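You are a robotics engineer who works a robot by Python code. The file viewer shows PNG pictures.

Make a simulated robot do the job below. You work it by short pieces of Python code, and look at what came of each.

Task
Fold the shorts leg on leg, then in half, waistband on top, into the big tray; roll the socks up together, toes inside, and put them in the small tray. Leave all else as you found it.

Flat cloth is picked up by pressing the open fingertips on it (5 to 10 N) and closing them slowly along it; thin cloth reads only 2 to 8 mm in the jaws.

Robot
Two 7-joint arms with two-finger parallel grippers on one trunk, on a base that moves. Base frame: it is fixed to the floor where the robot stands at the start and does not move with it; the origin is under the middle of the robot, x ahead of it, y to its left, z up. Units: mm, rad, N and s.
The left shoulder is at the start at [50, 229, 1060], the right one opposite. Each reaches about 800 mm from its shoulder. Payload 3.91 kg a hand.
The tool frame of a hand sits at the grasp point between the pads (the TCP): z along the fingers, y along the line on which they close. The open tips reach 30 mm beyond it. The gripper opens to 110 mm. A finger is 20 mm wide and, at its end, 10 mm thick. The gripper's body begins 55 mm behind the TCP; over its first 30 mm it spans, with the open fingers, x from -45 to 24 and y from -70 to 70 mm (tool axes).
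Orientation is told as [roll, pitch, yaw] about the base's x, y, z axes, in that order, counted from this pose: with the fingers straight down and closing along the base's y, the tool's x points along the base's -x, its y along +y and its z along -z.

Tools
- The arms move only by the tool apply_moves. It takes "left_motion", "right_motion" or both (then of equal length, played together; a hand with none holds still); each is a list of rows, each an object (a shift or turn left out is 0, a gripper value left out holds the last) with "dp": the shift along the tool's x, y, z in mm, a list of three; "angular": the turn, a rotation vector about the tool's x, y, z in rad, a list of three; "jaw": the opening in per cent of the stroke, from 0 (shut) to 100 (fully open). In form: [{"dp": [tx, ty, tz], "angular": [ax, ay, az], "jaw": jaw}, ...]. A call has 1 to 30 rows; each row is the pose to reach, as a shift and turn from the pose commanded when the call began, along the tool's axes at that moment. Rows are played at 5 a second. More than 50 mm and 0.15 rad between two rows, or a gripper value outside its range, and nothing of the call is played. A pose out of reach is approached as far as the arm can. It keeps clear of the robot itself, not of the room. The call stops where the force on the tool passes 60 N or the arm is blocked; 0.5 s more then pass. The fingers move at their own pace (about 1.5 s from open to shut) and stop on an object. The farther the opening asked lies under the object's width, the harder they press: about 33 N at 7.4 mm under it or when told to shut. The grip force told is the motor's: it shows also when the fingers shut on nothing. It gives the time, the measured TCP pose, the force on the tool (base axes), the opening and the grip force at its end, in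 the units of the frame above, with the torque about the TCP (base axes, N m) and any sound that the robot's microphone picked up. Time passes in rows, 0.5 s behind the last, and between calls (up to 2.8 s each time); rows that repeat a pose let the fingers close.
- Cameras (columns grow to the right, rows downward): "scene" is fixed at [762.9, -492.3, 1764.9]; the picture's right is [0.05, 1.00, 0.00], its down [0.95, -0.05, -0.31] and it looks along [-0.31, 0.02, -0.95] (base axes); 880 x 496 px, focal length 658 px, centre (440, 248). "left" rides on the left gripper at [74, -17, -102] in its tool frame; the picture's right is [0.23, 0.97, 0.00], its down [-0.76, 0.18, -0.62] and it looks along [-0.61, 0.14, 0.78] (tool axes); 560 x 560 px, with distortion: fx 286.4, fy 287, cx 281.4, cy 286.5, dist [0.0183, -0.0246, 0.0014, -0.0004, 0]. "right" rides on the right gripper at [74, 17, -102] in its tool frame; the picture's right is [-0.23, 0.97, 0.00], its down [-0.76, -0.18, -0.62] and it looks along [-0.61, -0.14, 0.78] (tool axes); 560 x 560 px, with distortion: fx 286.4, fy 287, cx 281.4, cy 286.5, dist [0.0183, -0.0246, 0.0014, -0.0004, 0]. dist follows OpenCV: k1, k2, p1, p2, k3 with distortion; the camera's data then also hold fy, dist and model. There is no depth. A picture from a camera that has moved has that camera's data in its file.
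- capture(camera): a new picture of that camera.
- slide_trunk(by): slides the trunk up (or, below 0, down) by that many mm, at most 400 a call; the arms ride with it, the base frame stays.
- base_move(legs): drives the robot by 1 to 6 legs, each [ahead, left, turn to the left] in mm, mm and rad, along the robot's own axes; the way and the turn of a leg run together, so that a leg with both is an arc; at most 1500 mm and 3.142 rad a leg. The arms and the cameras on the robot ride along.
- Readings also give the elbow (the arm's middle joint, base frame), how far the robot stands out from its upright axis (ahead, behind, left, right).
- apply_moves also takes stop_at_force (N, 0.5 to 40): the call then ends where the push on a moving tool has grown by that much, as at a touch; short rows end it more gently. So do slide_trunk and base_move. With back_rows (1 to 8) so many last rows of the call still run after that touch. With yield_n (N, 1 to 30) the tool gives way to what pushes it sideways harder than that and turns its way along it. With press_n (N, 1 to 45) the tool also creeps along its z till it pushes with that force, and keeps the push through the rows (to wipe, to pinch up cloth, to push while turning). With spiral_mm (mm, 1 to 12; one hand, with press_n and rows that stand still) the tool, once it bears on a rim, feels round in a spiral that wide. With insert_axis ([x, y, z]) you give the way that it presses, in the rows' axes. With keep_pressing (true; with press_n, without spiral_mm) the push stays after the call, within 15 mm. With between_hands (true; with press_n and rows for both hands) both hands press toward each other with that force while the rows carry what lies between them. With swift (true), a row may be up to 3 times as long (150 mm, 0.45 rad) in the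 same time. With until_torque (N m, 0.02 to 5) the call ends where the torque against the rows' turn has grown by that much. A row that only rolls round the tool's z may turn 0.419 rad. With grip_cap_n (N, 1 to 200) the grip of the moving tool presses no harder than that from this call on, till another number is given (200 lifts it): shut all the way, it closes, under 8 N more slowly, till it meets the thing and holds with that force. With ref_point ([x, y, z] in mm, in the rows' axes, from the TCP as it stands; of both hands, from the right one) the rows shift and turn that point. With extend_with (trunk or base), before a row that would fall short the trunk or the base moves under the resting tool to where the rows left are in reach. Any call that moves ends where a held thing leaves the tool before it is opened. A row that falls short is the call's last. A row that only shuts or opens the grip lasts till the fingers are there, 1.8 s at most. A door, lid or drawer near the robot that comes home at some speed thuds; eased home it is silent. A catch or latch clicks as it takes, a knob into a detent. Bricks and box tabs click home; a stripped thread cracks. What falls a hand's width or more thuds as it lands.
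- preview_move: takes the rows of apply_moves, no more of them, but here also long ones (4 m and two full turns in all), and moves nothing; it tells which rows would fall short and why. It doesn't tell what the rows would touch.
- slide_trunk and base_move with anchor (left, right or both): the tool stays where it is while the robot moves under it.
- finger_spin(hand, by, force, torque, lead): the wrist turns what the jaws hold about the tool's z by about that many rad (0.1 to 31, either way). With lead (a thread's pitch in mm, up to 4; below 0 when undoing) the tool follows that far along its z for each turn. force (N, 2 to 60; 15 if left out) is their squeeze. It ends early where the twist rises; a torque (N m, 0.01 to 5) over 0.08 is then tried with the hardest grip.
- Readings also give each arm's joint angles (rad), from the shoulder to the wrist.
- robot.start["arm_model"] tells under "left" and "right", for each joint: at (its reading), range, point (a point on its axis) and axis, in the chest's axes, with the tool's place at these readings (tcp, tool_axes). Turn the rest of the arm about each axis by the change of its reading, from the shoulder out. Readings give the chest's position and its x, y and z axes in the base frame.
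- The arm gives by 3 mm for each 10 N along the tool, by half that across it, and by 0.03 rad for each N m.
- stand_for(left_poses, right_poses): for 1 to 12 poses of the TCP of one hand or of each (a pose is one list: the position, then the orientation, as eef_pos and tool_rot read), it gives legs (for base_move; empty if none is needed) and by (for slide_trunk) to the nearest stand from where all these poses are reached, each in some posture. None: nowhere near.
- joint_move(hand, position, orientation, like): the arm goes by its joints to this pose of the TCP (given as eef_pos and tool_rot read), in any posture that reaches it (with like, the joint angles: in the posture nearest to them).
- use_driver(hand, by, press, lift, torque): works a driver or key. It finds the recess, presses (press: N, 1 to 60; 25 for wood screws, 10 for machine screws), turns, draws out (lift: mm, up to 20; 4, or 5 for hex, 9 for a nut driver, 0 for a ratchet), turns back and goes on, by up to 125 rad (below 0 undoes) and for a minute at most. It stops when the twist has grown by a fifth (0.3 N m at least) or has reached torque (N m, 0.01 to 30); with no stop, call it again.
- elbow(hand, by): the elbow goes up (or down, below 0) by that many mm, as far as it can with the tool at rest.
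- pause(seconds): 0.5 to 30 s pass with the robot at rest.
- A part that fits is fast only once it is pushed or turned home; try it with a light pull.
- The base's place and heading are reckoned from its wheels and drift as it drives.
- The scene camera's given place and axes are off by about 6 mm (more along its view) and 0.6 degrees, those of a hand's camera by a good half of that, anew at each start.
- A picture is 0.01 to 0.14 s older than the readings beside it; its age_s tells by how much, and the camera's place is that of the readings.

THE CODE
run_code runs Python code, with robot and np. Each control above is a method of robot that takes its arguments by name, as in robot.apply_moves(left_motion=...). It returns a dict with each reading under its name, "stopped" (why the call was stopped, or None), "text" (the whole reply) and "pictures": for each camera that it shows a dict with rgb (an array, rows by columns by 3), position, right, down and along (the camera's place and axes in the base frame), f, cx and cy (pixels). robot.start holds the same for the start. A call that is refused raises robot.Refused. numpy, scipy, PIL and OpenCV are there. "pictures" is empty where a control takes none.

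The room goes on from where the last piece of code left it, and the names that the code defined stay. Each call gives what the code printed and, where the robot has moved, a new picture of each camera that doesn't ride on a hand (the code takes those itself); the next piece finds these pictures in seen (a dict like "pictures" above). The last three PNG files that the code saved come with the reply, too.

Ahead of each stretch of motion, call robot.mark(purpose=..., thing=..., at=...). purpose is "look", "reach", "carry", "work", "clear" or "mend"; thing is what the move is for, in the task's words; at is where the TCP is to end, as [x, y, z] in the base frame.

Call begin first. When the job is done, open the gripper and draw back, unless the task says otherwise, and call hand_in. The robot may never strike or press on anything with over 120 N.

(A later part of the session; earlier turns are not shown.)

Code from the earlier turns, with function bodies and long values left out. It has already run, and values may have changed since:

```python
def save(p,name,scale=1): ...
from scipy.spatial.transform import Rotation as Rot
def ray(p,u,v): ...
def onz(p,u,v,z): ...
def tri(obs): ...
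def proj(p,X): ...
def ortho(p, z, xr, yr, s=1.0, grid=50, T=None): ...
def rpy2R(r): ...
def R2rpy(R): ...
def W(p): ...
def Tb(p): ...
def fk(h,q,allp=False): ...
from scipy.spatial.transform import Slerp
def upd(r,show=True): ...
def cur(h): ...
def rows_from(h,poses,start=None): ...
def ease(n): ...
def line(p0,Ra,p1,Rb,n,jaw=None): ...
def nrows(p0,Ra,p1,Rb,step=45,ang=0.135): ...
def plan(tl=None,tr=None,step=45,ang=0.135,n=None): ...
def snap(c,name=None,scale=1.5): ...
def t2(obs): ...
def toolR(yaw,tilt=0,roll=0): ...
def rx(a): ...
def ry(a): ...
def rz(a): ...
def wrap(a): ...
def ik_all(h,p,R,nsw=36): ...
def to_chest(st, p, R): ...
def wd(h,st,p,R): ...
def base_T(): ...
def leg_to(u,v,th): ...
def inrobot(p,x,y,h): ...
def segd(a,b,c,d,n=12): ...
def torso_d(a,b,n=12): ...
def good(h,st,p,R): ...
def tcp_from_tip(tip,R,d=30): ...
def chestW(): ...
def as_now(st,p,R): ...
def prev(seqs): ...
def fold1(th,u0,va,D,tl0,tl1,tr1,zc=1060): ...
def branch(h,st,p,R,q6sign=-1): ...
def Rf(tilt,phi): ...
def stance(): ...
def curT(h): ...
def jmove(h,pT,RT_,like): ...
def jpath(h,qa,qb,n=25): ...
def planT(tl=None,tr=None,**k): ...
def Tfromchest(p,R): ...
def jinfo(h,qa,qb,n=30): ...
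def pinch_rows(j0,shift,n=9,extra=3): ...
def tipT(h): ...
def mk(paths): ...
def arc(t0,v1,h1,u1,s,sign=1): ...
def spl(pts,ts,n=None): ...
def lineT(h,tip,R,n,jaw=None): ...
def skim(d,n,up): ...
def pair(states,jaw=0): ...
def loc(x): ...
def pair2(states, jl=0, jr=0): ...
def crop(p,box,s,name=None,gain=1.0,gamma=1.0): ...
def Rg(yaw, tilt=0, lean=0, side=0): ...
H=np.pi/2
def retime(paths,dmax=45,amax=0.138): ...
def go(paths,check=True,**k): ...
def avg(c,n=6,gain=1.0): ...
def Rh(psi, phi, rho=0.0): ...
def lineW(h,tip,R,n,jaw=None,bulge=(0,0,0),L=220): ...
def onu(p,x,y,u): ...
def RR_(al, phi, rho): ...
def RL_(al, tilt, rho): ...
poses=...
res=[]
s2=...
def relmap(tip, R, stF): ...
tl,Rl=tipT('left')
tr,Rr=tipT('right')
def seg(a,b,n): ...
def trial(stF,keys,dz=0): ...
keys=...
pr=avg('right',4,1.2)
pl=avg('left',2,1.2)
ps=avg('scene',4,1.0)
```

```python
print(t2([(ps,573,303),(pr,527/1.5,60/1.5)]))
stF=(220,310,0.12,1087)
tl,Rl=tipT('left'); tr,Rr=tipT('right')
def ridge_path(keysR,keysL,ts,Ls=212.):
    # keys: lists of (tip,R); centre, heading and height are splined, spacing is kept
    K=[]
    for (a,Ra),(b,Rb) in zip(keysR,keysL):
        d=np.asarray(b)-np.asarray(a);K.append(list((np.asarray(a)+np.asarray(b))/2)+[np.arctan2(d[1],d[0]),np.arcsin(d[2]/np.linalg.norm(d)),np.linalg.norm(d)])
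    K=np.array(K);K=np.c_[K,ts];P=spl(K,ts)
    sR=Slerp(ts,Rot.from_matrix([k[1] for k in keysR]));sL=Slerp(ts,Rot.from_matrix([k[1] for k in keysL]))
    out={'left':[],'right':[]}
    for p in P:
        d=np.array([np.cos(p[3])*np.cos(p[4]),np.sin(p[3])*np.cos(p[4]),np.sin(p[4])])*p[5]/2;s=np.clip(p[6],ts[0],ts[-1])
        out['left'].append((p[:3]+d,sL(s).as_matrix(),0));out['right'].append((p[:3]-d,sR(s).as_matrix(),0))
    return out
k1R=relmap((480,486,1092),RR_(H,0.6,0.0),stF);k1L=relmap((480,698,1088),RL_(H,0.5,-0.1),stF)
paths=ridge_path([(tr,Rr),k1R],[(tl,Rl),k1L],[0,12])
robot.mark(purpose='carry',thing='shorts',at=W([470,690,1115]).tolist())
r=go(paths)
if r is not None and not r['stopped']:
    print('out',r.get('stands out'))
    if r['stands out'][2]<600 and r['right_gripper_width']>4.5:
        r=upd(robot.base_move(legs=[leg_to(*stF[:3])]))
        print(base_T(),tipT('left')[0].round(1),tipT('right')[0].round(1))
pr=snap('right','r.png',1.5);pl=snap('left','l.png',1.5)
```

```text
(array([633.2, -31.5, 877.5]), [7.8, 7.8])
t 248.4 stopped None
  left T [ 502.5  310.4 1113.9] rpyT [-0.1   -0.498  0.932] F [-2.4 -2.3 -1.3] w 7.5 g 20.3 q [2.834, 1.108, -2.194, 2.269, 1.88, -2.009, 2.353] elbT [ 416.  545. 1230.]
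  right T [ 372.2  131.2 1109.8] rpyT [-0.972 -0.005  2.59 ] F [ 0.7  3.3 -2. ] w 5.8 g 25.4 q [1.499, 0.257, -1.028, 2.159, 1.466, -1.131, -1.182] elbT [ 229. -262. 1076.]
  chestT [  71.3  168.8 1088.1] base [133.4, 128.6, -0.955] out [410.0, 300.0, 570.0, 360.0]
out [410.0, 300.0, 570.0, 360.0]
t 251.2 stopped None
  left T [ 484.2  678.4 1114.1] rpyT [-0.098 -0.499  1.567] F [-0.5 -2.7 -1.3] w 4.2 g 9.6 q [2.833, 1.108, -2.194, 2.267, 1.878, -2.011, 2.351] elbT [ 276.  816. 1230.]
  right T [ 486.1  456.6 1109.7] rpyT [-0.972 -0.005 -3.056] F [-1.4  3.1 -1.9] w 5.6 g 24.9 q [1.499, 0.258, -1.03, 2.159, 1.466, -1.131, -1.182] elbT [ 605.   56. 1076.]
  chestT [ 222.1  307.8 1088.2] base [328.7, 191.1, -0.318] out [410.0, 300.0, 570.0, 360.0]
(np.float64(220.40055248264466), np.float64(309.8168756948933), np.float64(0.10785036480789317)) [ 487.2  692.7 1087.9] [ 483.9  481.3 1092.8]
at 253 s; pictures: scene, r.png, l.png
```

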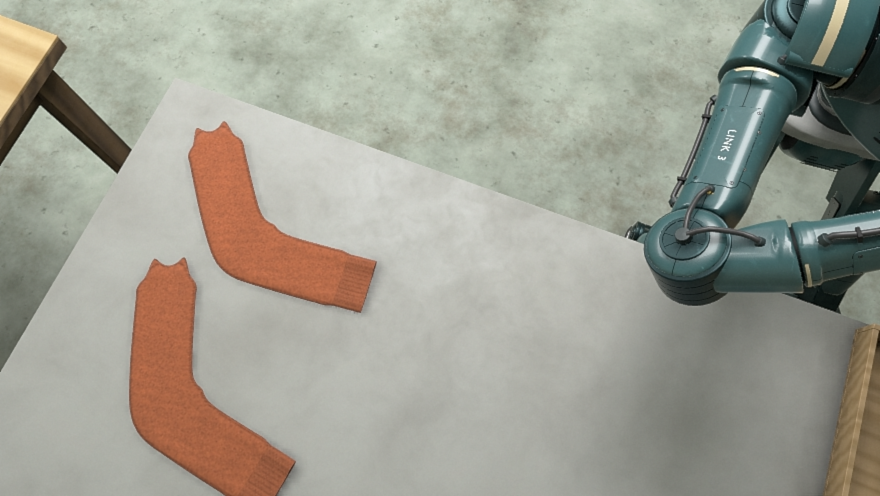

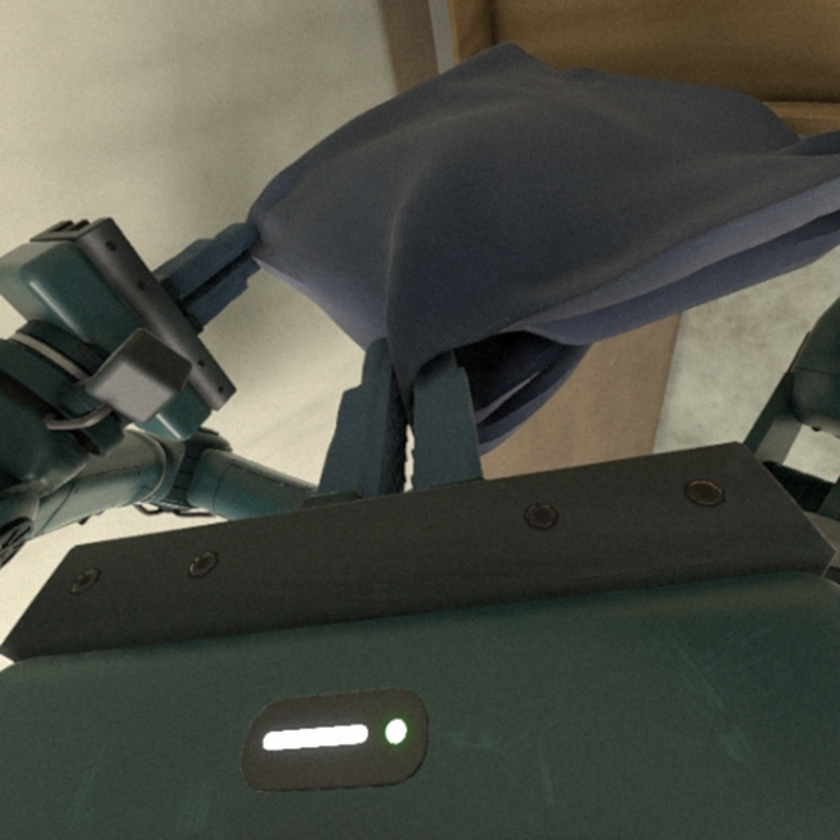

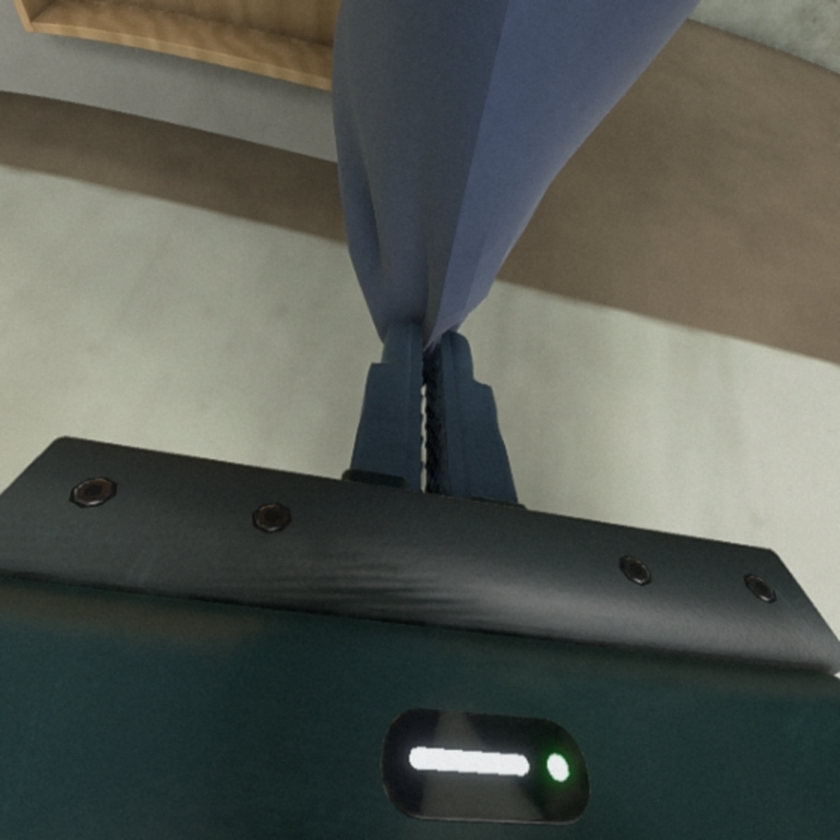

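```python
a=Tb(onz(pl,22/1.5,33/1.5,848));b=Tb(onz(pl,333/1.5,88/1.5,848));print(a.round(),b.round())
vo=float(np.clip((a[1]+b[1])/2,740,780));uf=float(np.clip(a[0],815,845))
vL=vo-9-54;du=uf-831
tl,Rl=tipT('left'); tr,Rr=tipT('right')
def laypath(ub):
    kR=[(tr,Rr),((ub,vL-207,1025),RR_(H,0.63,0.1)),((545+du,vL-207,985),RR_(H,0.68,0.35)),((660+du,vL-207,912),RR_(H,0.77,0.8)),((772+du,vL-207,836),RR_(H,0.9,1.3))]
    kL=[(tl,Rl),((ub,vL,1025),RL_(H,0.38,-0.05)),((545+du,vL,985),RL_(H,0.3,0.05)),((660+du,vL,912),RL_(H,0.22,0.2)),((772+du,vL,832),RL_(H,0.2,0.22))]
    return ridge_path(kR,kL,[0,4,8,13,19])
robot.mark(purpose='carry',thing='shorts',at=W([778,vL-6,861]).tolist())
for ub in (458,475,490):
    r=go(laypath(ub))
    if r is not None: print('ub',ub);break
for h in ('left','right'): print(h,tipT(h)[0].round(1))
pr=snap('right','r.png',1.5);pl=snap('left','l.png',1.5)
```

```text
[823. 766. 848.] [589. 756. 848.]
t 257.1 stopped None
  left T [769.9 690.2 860.7] rpyT [ 0.232 -0.183  1.486] F [-0.7 -3.7  2. ] w 3.7 g 32.8 q [1.696, 0.431, -2.124, 0.806, 1.855, -1.553, 1.703] elbT [ 520.  685. 1114.]
  right T [763.1 473.9 859. ] rpyT [-0.211 -0.649  1.944] F [-2.1  3.7  0.5] w 5.4 g 24.7 q [1.218, 0.072, -1.21, 1.045, 1.51, -1.117, -0.956] elbT [589. 113. 987.]
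  chestT [ 221.9  307.7 1088.2] base [328.9, 191.3, -0.318] out [670.0, 300.0, 410.0, 300.0]
ub 458
left [763.5 696.1 832. ]
right [762.5 492.7 835.6]
at 258 s; pictures: scene, r.png, l.png
```

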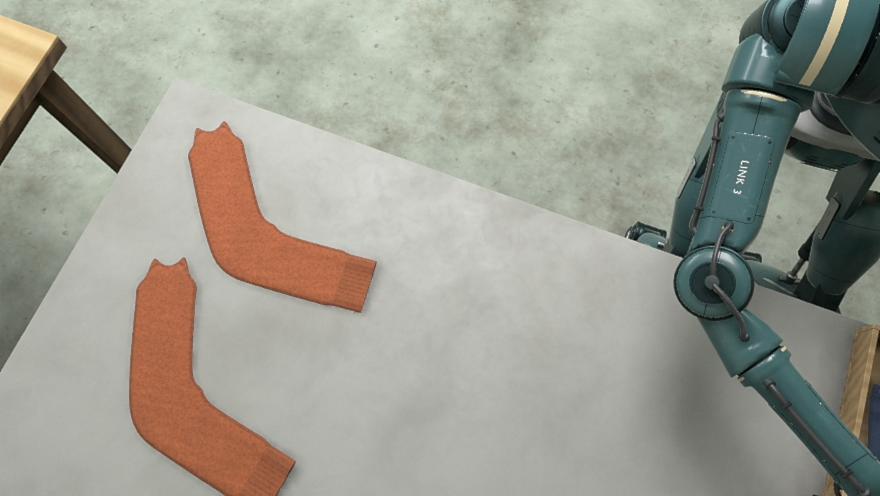

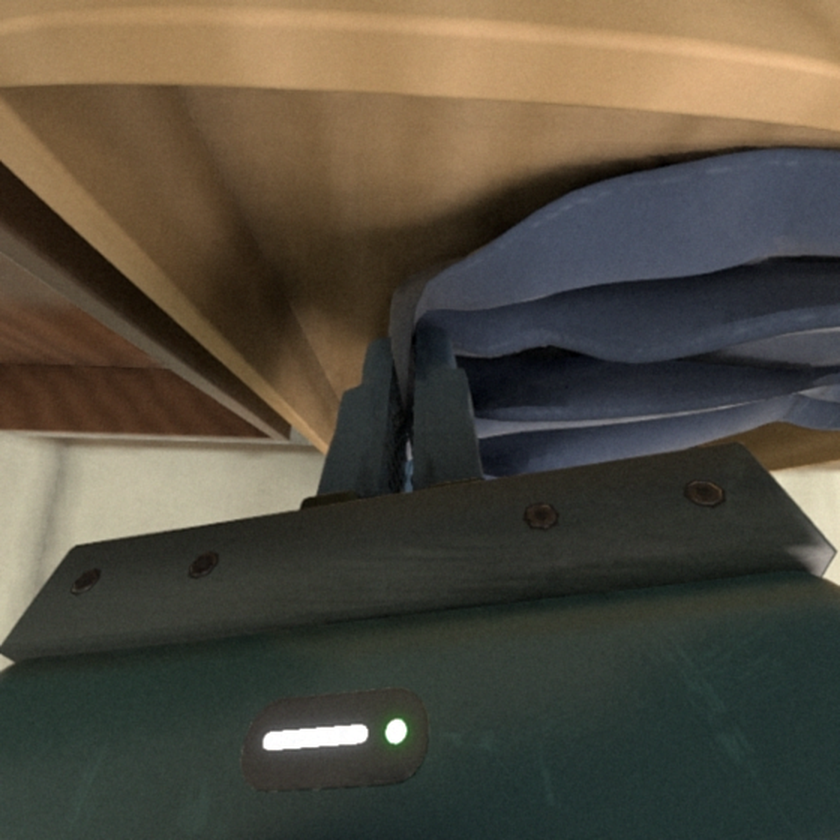

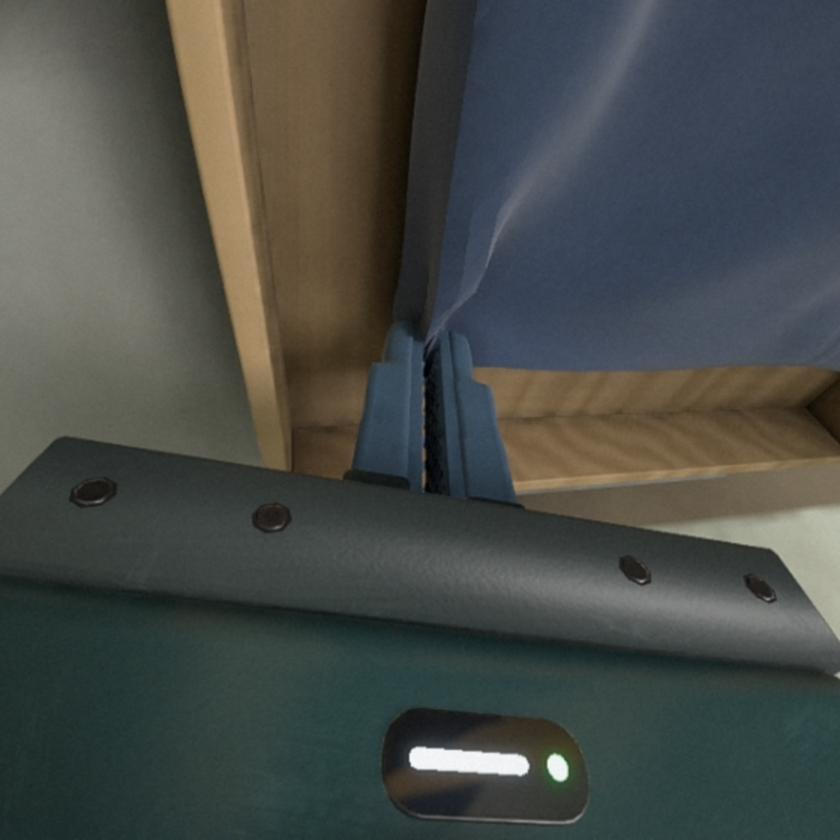

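```python
pl=avg('left',3,1.3)
ortho(pl,815,(460,880),(520,800),2.5,20,T=W).save('ol.png')
ps=avg('scene',3,1.0);crop(ps,(780,280,880,496),5,'s.png',1.5,0.9)
pr=avg('right',3,1.4);save(pr,'r.png',2)
for x,y in [(810,408),(838,372),(838,440),(290,428),(292,470)]:
    print((x,y),[Tb(onz(pl,x/1.5,y/1.5,z)).round().tolist() for z in (808,825,848)])
```

```text
(810, 408) [[493.0, 751.0, 808.0], [533.0, 731.0, 825.0], [587.0, 705.0, 848.0]]
(838, 372) [[506.0, 719.0, 808.0], [545.0, 704.0, 825.0], [596.0, 683.0, 848.0]]
(838, 440) [[419.0, 788.0, 808.0], [469.0, 764.0, 825.0], [536.0, 730.0, 848.0]]
(290, 428) [[812.0, 758.0, 808.0], [810.0, 738.0, 825.0], [809.0, 710.0, 848.0]]
(292, 470) [[812.0, 793.0, 808.0], [811.0, 768.0, 825.0], [809.0, 734.0, 848.0]]
at 258 s; pictures: ol.png, s.png, r.png
```

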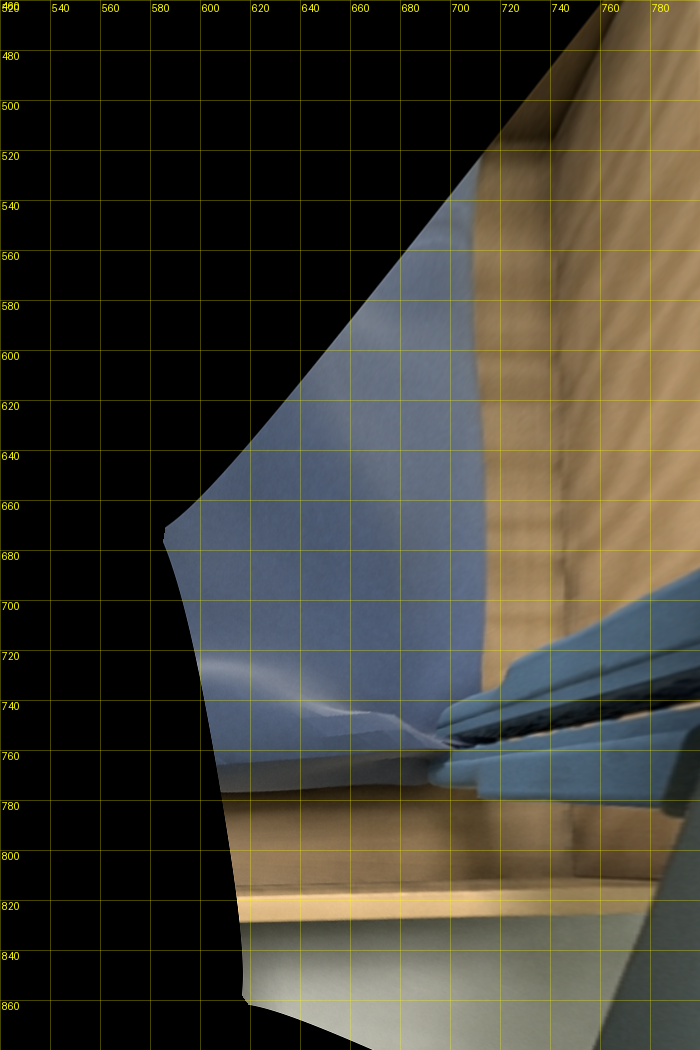

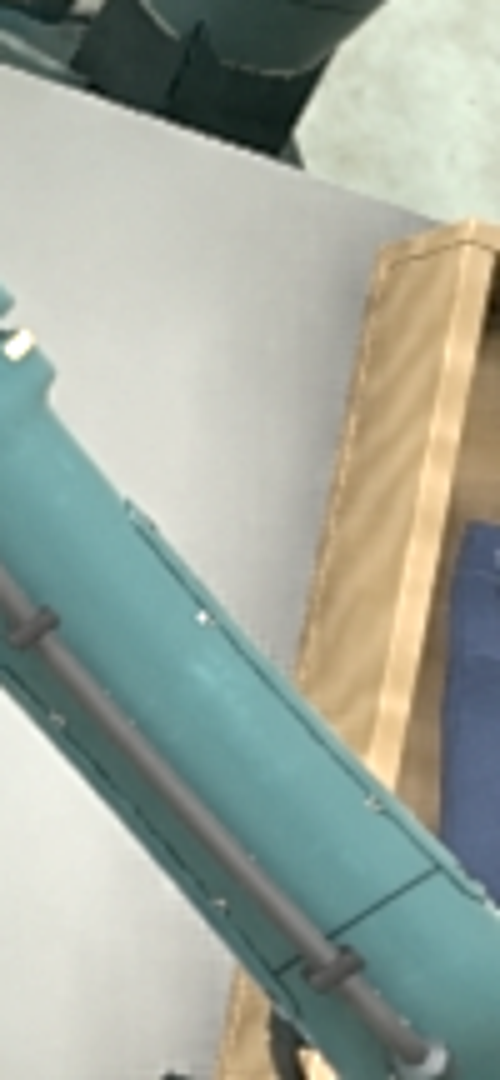

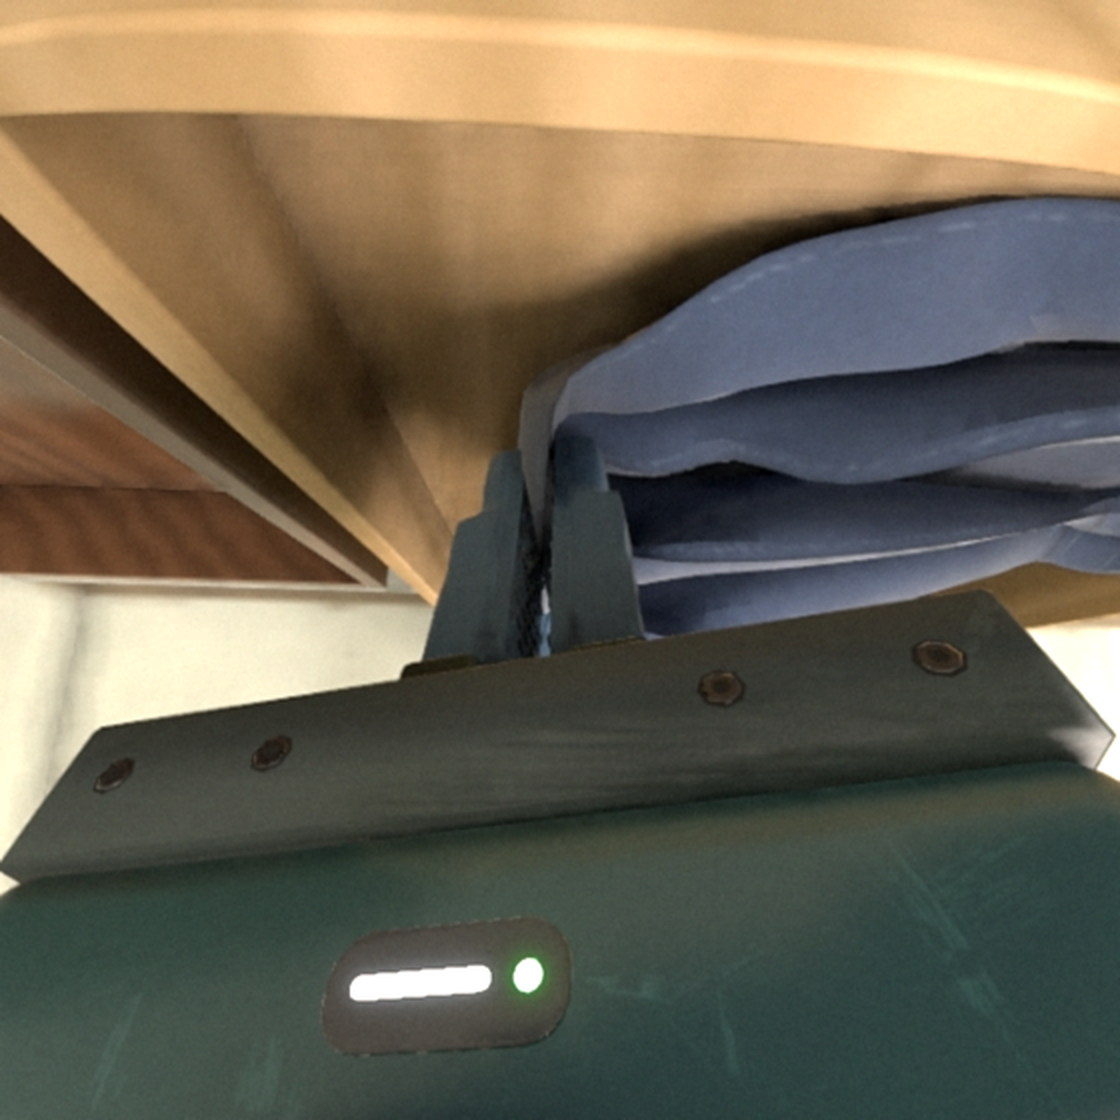

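```python
robot.mark(purpose='clear',thing='shorts',at=W([670,510,1030]).tolist())
tl,Rl=tipT('left'); tr,Rr=tipT('right')
r=go({'left':[(tl,Rl,20)],'right':[(tr,Rr,22)]})
RR2=Rg(0.9,0,0.0,0.3);print(Rot.from_matrix(Rr.T@RR2).magnitude())
def kp(keys,ts):
    # keys [(tip,R,jaw)] -> smooth rows
    P=spl([list(k[0])+[k[2],t] for k,t in zip(keys,ts)],ts);sl=Slerp(ts,Rot.from_matrix([k[1] for k in keys]))
    return [(p[:3],sl(np.clip(p[4],ts[0],ts[-1])).as_matrix(),float(np.clip(p[3],0,100))) for p in P]
ts=[0,4,8,14]
paths={'left':kp([(tl,Rl,20),(tl+[-2,0,48],Rl,24),([730,640,945],RL_(H,0.1,0.1),35),([660,510,1000],RL_(H,0.0,0.0),50)],ts),
       'right':kp([(tr,Rr,22),(tr-52*Rr[:,2]+[0,-6,0],Rr,24),([735,370,935],Rg(1.4,0,0,0.55),35),([660,200,940],RR2,50)],ts)}
r=go(paths)
pl=avg('left',3,1.3);save(pl,'l.png',2)
ortho(pl,820,(460,880),(340,800),2.5,20,T=W).save('ol.png')
```

```text
t 258.8 stopped None
  left T [770.1 689.9 860.1] rpyT [ 0.234 -0.183  1.484] F [ 0.   0.  -0.3] w 21.6 g 0.1 q [1.695, 0.433, -2.122, 0.806, 1.854, -1.553, 1.702] elbT [ 521.  686. 1113.]
  right T [763.9 472.6 859.5] rpyT [-0.21  -0.64   1.941] F [-0.7 -0.6 -0.7] w 24.5 g 0.1 q [1.223, 0.073, -1.211, 1.045, 1.506, -1.122, -0.951] elbT [590. 114. 989.]
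  chestT [ 222.2  307.8 1088.2] base [329.0, 191.3, -0.318] out [670.0, 300.0, 410.0, 300.0]
1.034943961791083
t 262.1 stopped None
  left T [ 660.3  510.1 1029.2] rpyT [-0.002 -0.007  1.547] F [-0.2 -0.5 -0.5] w 54.1 g 0.0 q [2.14, 0.616, -1.918, 1.693, 2.019, -1.527, 2.423] elbT [ 454.  728. 1225.]
  right T [659.6 190.4 968.7] rpyT [ 0.193 -0.236  0.873] F [-0.4  0.1  0. ] w 55.1 g 0.0 q [1.356, 0.88, -1.1, 1.965, 1.681, -1.623, 0.286] elbT [ 528. -118. 1052.]
  chestT [ 222.1  307.7 1088.5] base [328.9, 191.3, -0.318] out [520.0, 300.0, 460.0, 530.0]
at 262 s; pictures: scene, l.png, ol.png
```

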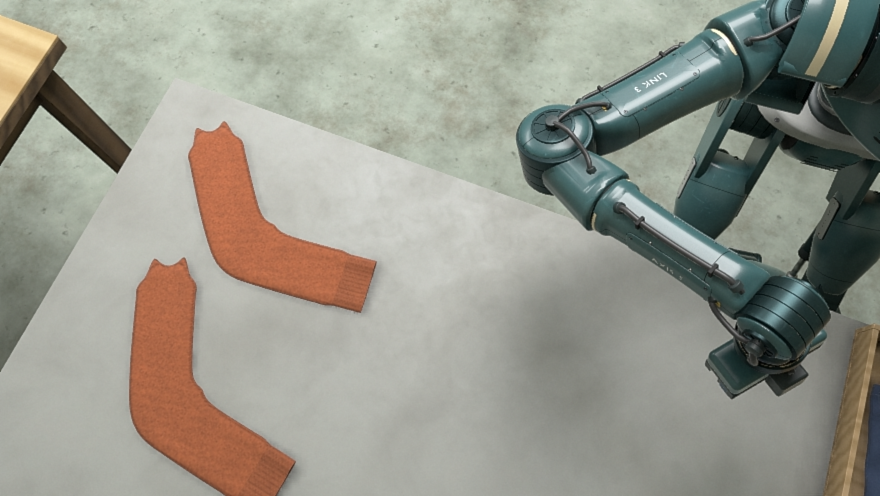

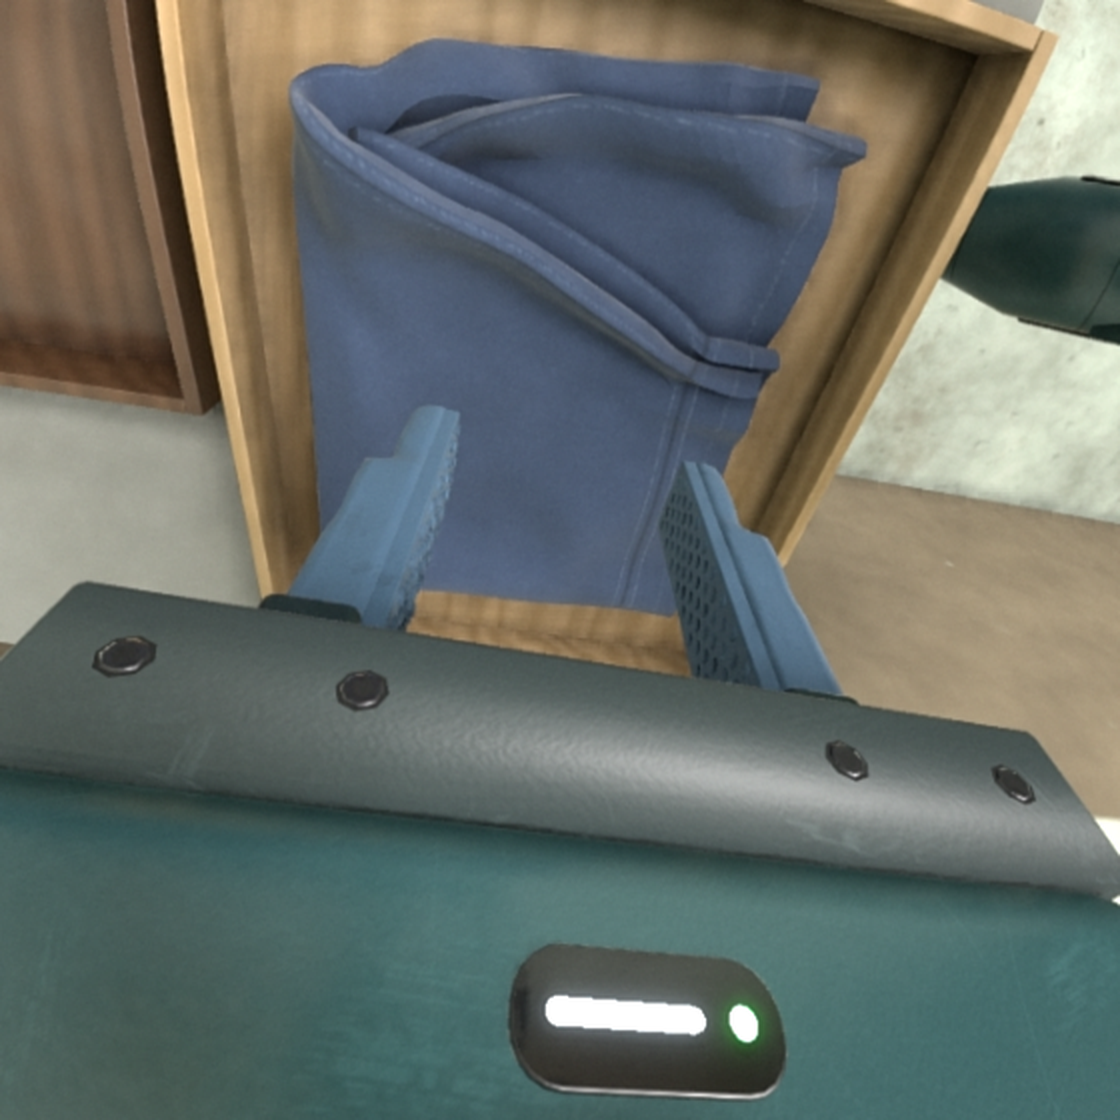

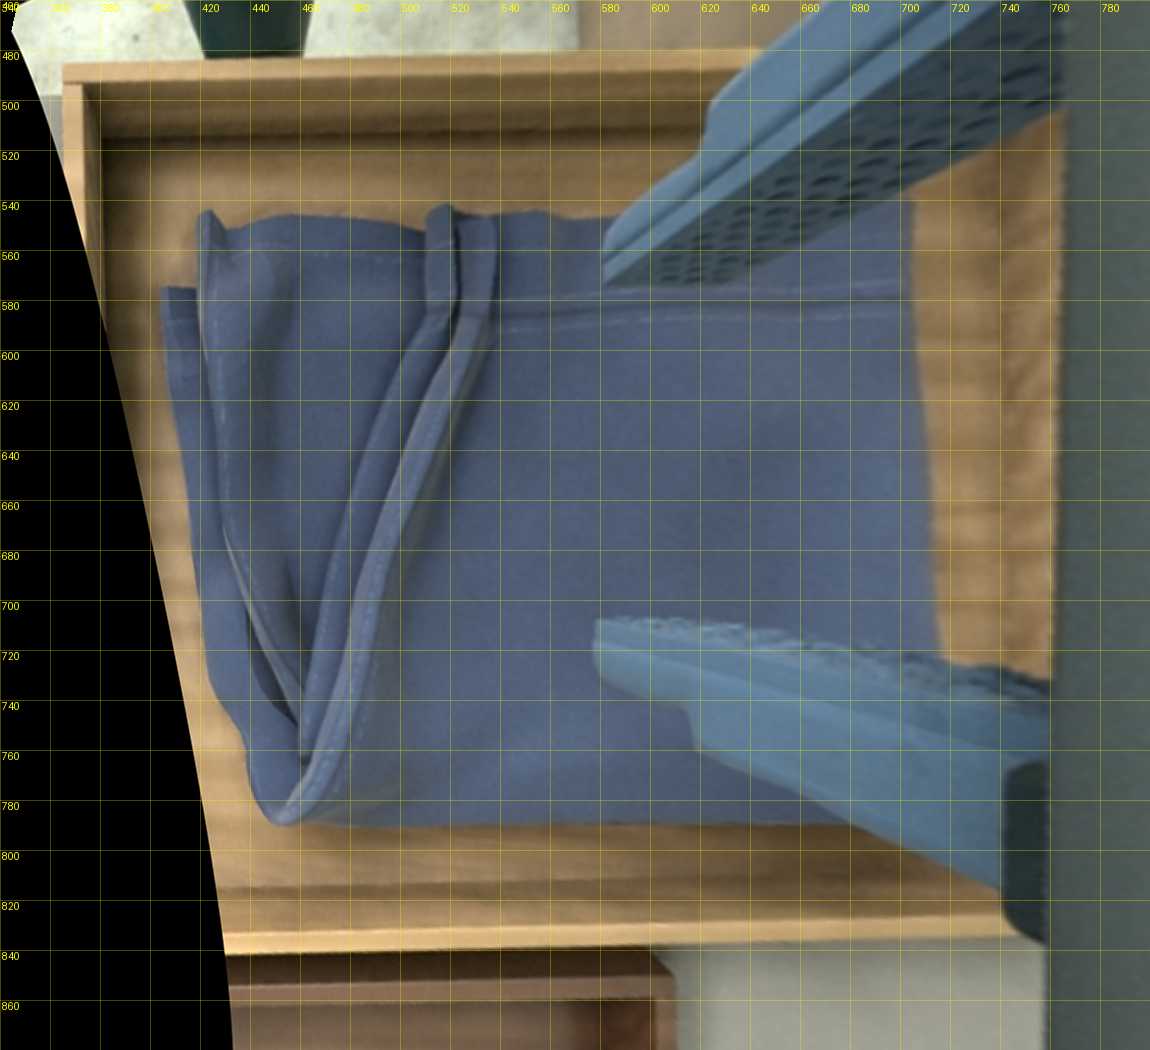

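```python
ps=avg('scene',10,1.1);PS0=ps
ortho(ps,804,(440,1100),(-820,-260),2.2,20,T=W).save('os.png')
for z in (750,800): print([Tb(onz(ps,x,y,z)).round().tolist() for x,y in ((57,35),(0,15),(0,120))])
print('leg foot?',Tb(onz(ps,125,165,0)).round())
crop(ps,(110,110,400,496),3,'s.png',1.1)
```

```text
[[461.0, -1053.0, 750.0], [462.0, -1173.0, 750.0], [648.0, -1052.0, 750.0]]
[[483.0, -1007.0, 800.0], [483.0, -1122.0, 800.0], [660.0, -1007.0, 800.0]]
leg foot? [  456. -1304.     0.]
at 262 s; pictures: os.png, s.png
```

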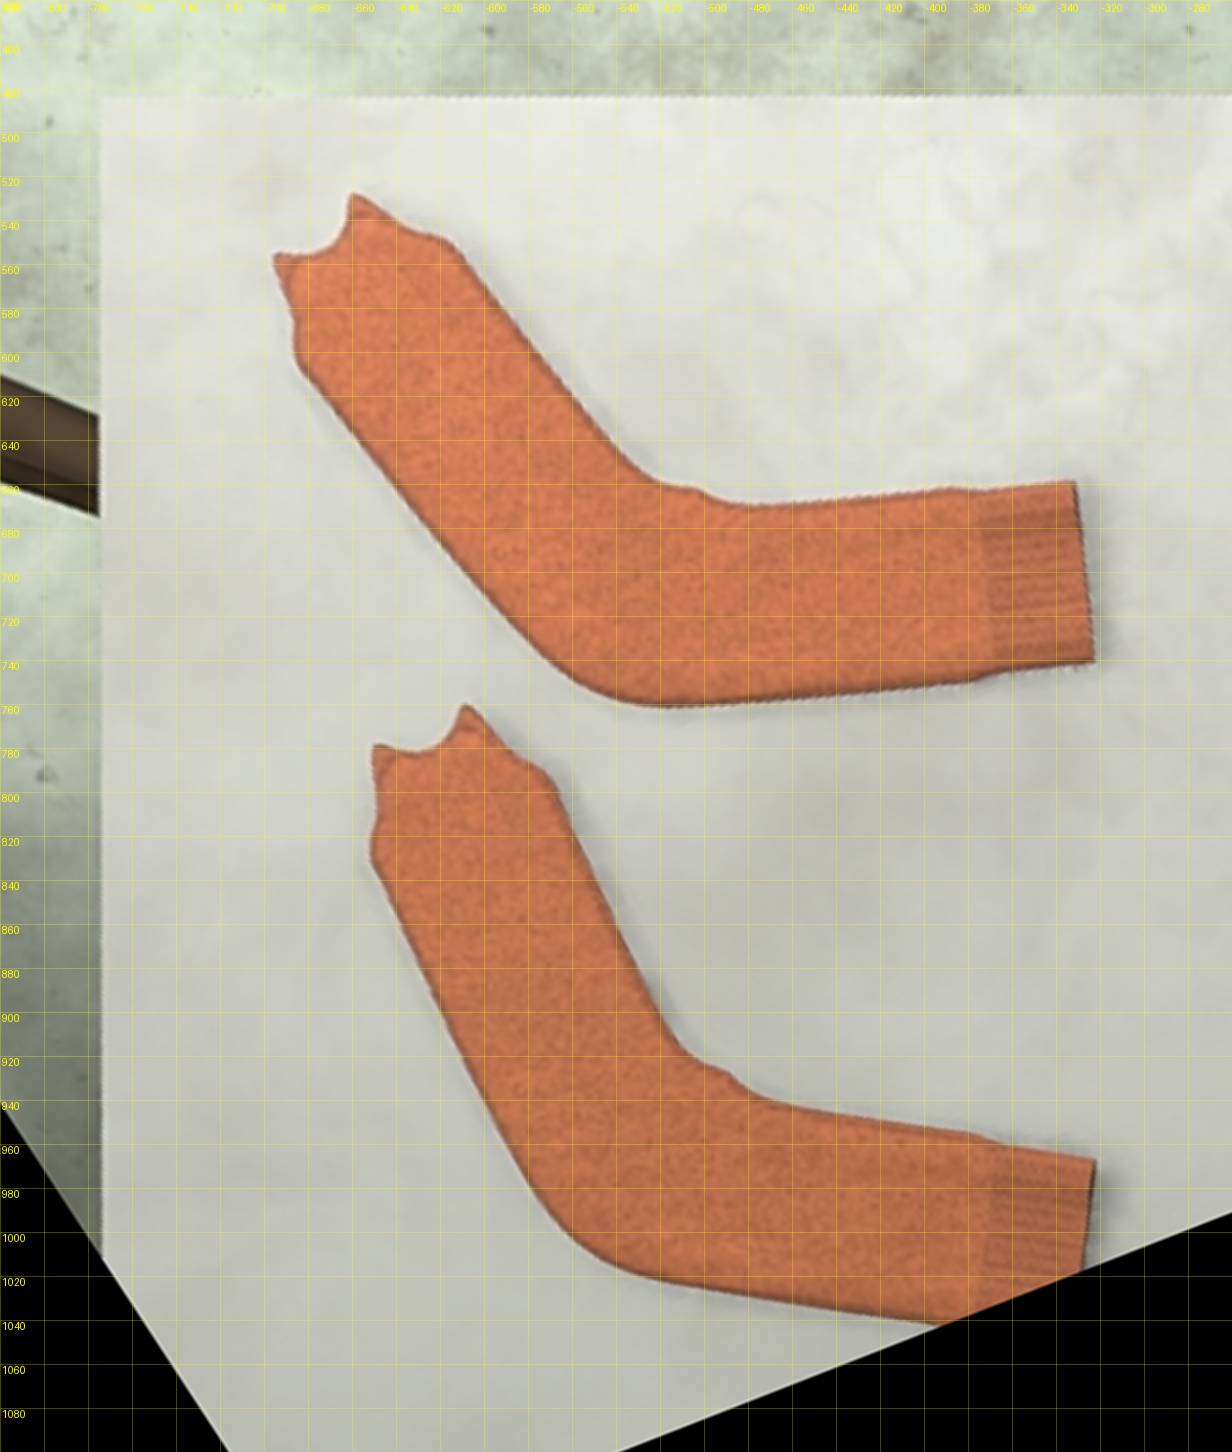

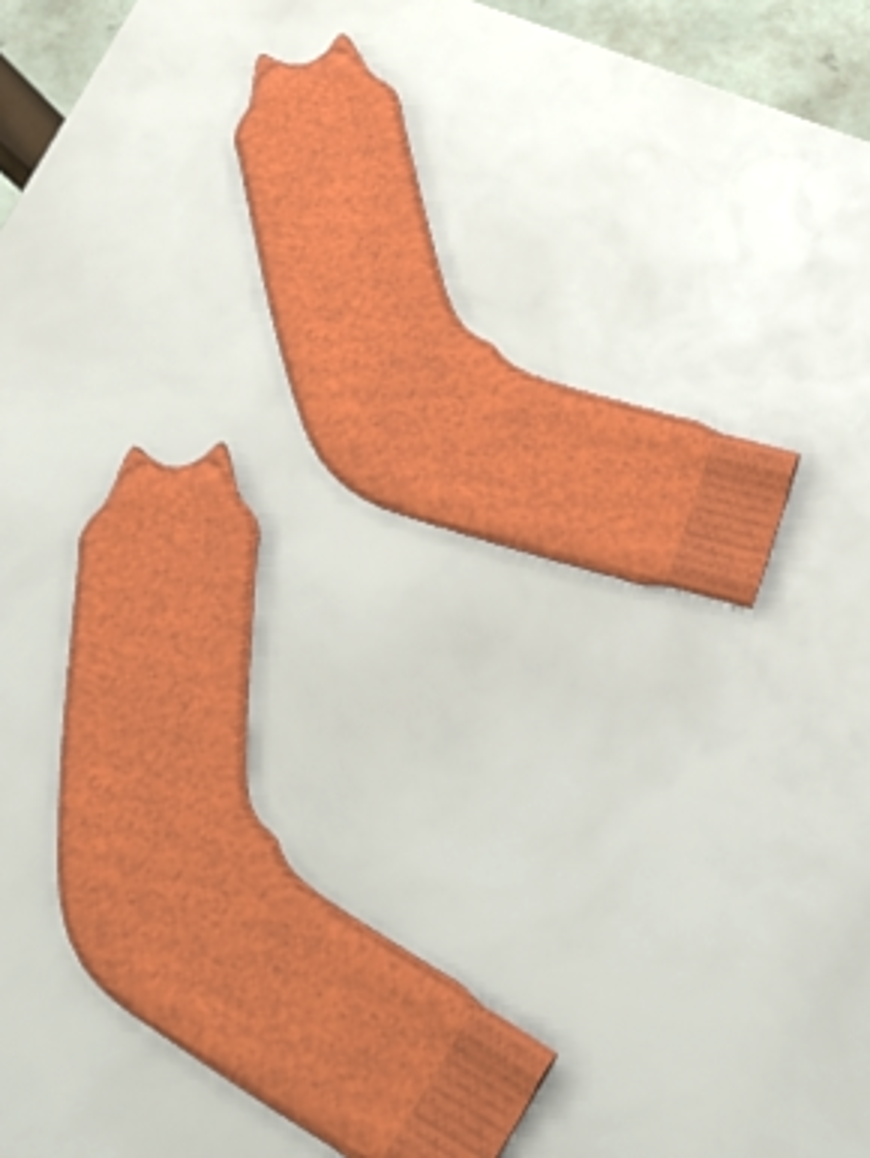

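```python
off=np.array([8,14,0.])
s1=(303,-545,0.0,1088)
aB=np.radians(24);aA=np.radians(37.7);bB=np.radians(81.5);bA=np.radians(95.2)
for h,tip,R in (('right',[813,-610,805],Rg(aB+H)),('right',[593,-638,810],Rg(aA+H)),('right',[813,-610,805],Rg(aB-H)),('right',[593,-638,810],Rg(aA-H)),('left',[1002,-364,806],Rg(bB-H,0.45)),('left',[705,-380,810],Rg(bA-H,0.2))):
    p=tcp_from_tip(np.array(tip,float)+off,R);b=branch(h,s1,p,R)
    print(h,tip,round(wd(h,s1,p,R)),[(round(x[0]),np.round(x[1],2).tolist()) for x in b[:1]])
robot.mark(purpose='reach',thing='socks',at=W([820,-596,880]).tolist())
r=upd(robot.base_move(legs=[leg_to(*s1[:3])]))
print(base_T(),tipT('left')[0].round(1),tipT('right')[0].round(1))
pl=snap('left','l.png',1.5);pr=snap('right','r.png',1.5)
```

```text
right [813, -610, 805] 505 [(112, [1.55, 0.28, -1.74, 1.33, 1.59, -1.39, -0.94])]
right [593, -638, 810] 296 [(50, [2.06, 0.33, -2.26, 2.26, 1.64, -0.89, -0.48])]
right [813, -610, 805] 505 [(112, [1.55, 0.28, -1.74, 1.33, 1.59, -1.39, 2.2])]
right [593, -638, 810] 296 [(50, [2.06, 0.33, -2.26, 2.26, 1.64, -0.89, 2.66])]
left [1002, -364, 806] 569 [(123, [1.48, 0.39, -1.72, 0.88, 1.45, -0.96, 0.41])]
left [705, -380, 810] 327 [(74, [1.24, 0.87, -1.42, 2.14, 1.15, -1.55, 1.34])]
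t 273.6 stopped stopped in leg 1: the robot was blocked (the scanner: something stands in the base's way); the commanded pose is now the measured one
  left T [ 749.3 -332.8 1029. ] rpyT [ 0.    -0.005  1.452] F [-0.1 -0.2 -0.4] w 54.1 g 0.0 q [2.14, 0.616, -1.92, 1.689, 2.019, -1.527, 2.421] elbT [ 564.  -96. 1225.]
  right T [ 718.3 -651.1  968.3] rpyT [ 0.193 -0.234  0.782] F [-0.3  0.7  0.1] w 55.1 g 0.1 q [1.356, 0.878, -1.101, 1.963, 1.679, -1.625, 0.284] elbT [ 559. -946. 1052.]
  chestT [ 293.6 -493.3 1088.5] base [63.2, -567.4, -0.411] out [520.0, 300.0, 460.0, 530.0]
(np.float64(291.9457680979787), np.float64(-490.6166206822606), np.float64(0.014850364807893202)) [ 749.3 -332.6  999. ] [ 719.1 -642.2  939.7]
at 274 s; pictures: scene, l.png, r.png
```

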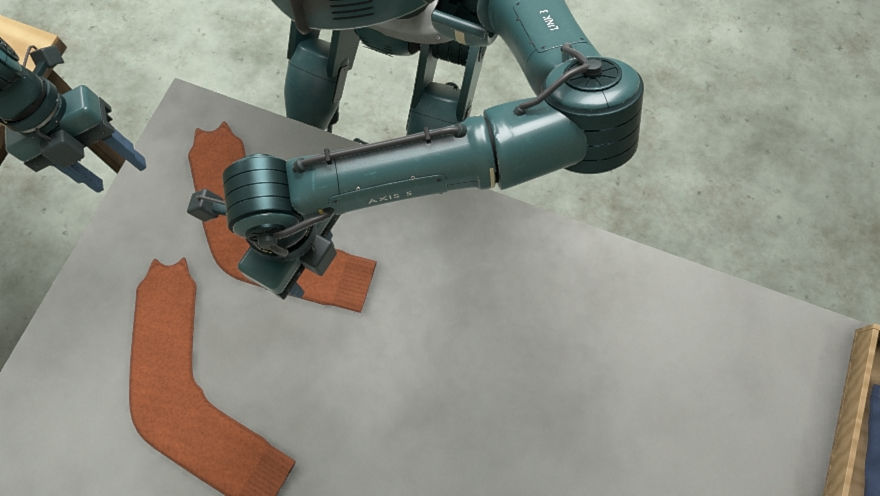

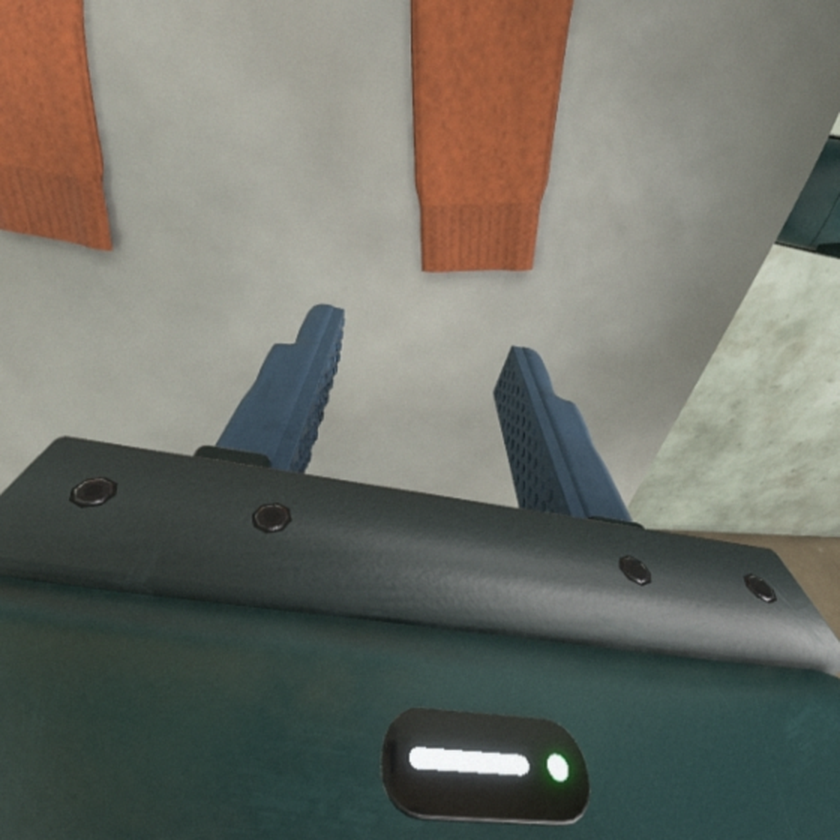

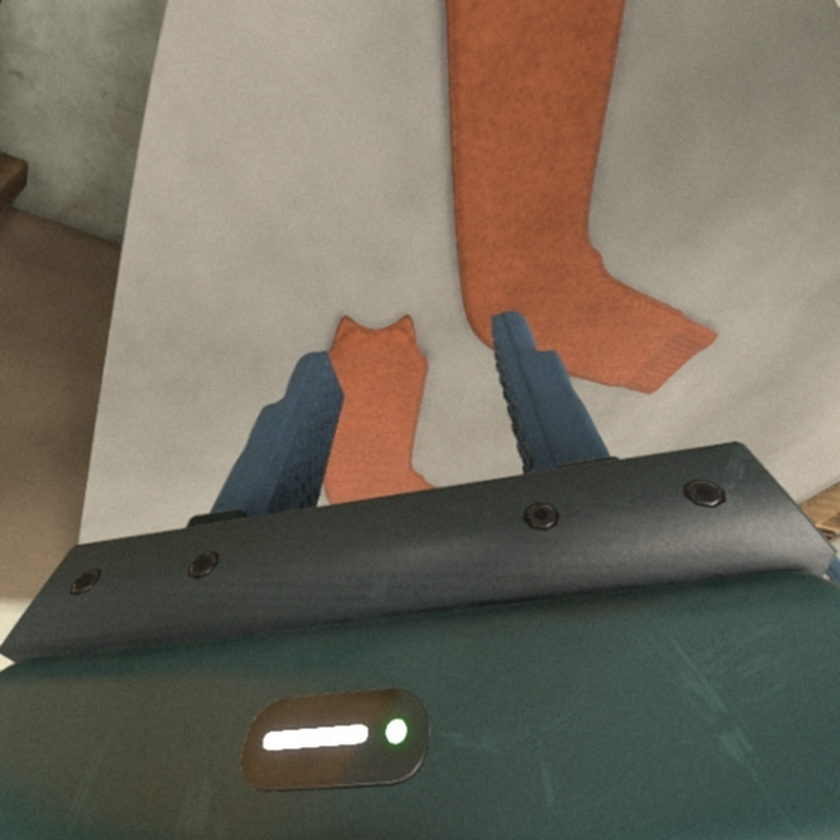

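```python
for n_,p,xy in (('Bear out',pr,(346,316)),('Bear in',pr,(411,315)),('Acuff near R',pr,(717,336)),('Acuff far R',pr,(652,393)),('Acuff far',pl,(423,271)),('Acuff near',pl,(534,269)),('Bcuff near',pl,(111,250))):
    print(n_,[Tb(onz(p,xy[0]/1.5,xy[1]/1.5,z))[:2].round(1).tolist() for z in (804,809)])
pr=avg('right',4,1.2);pl=avg('left',4,1.2)
ortho(pr,804,(520,960),(-760,-440),2.5,20,T=W).save('or.png')
ortho(pl,806,(620,1080),(-500,-260),2.5,20,T=W).save('ol.png')
```

```text
Bear out [[785.8, -620.3], [783.1, -622.3]]
Bear in [[766.3, -580.3], [764.0, -583.2]]
Acuff near R [[663.2, -307.0], [663.0, -315.4]]
Acuff far R [[737.2, -302.4], [735.4, -310.9]]
Acuff far [[745.3, -298.8], [745.5, -300.5]]
Acuff near [[662.9, -309.2], [664.4, -310.7]]
Bcuff near [[972.7, -289.5], [969.4, -291.3]]
at 274 s; pictures: or.png, ol.png
```

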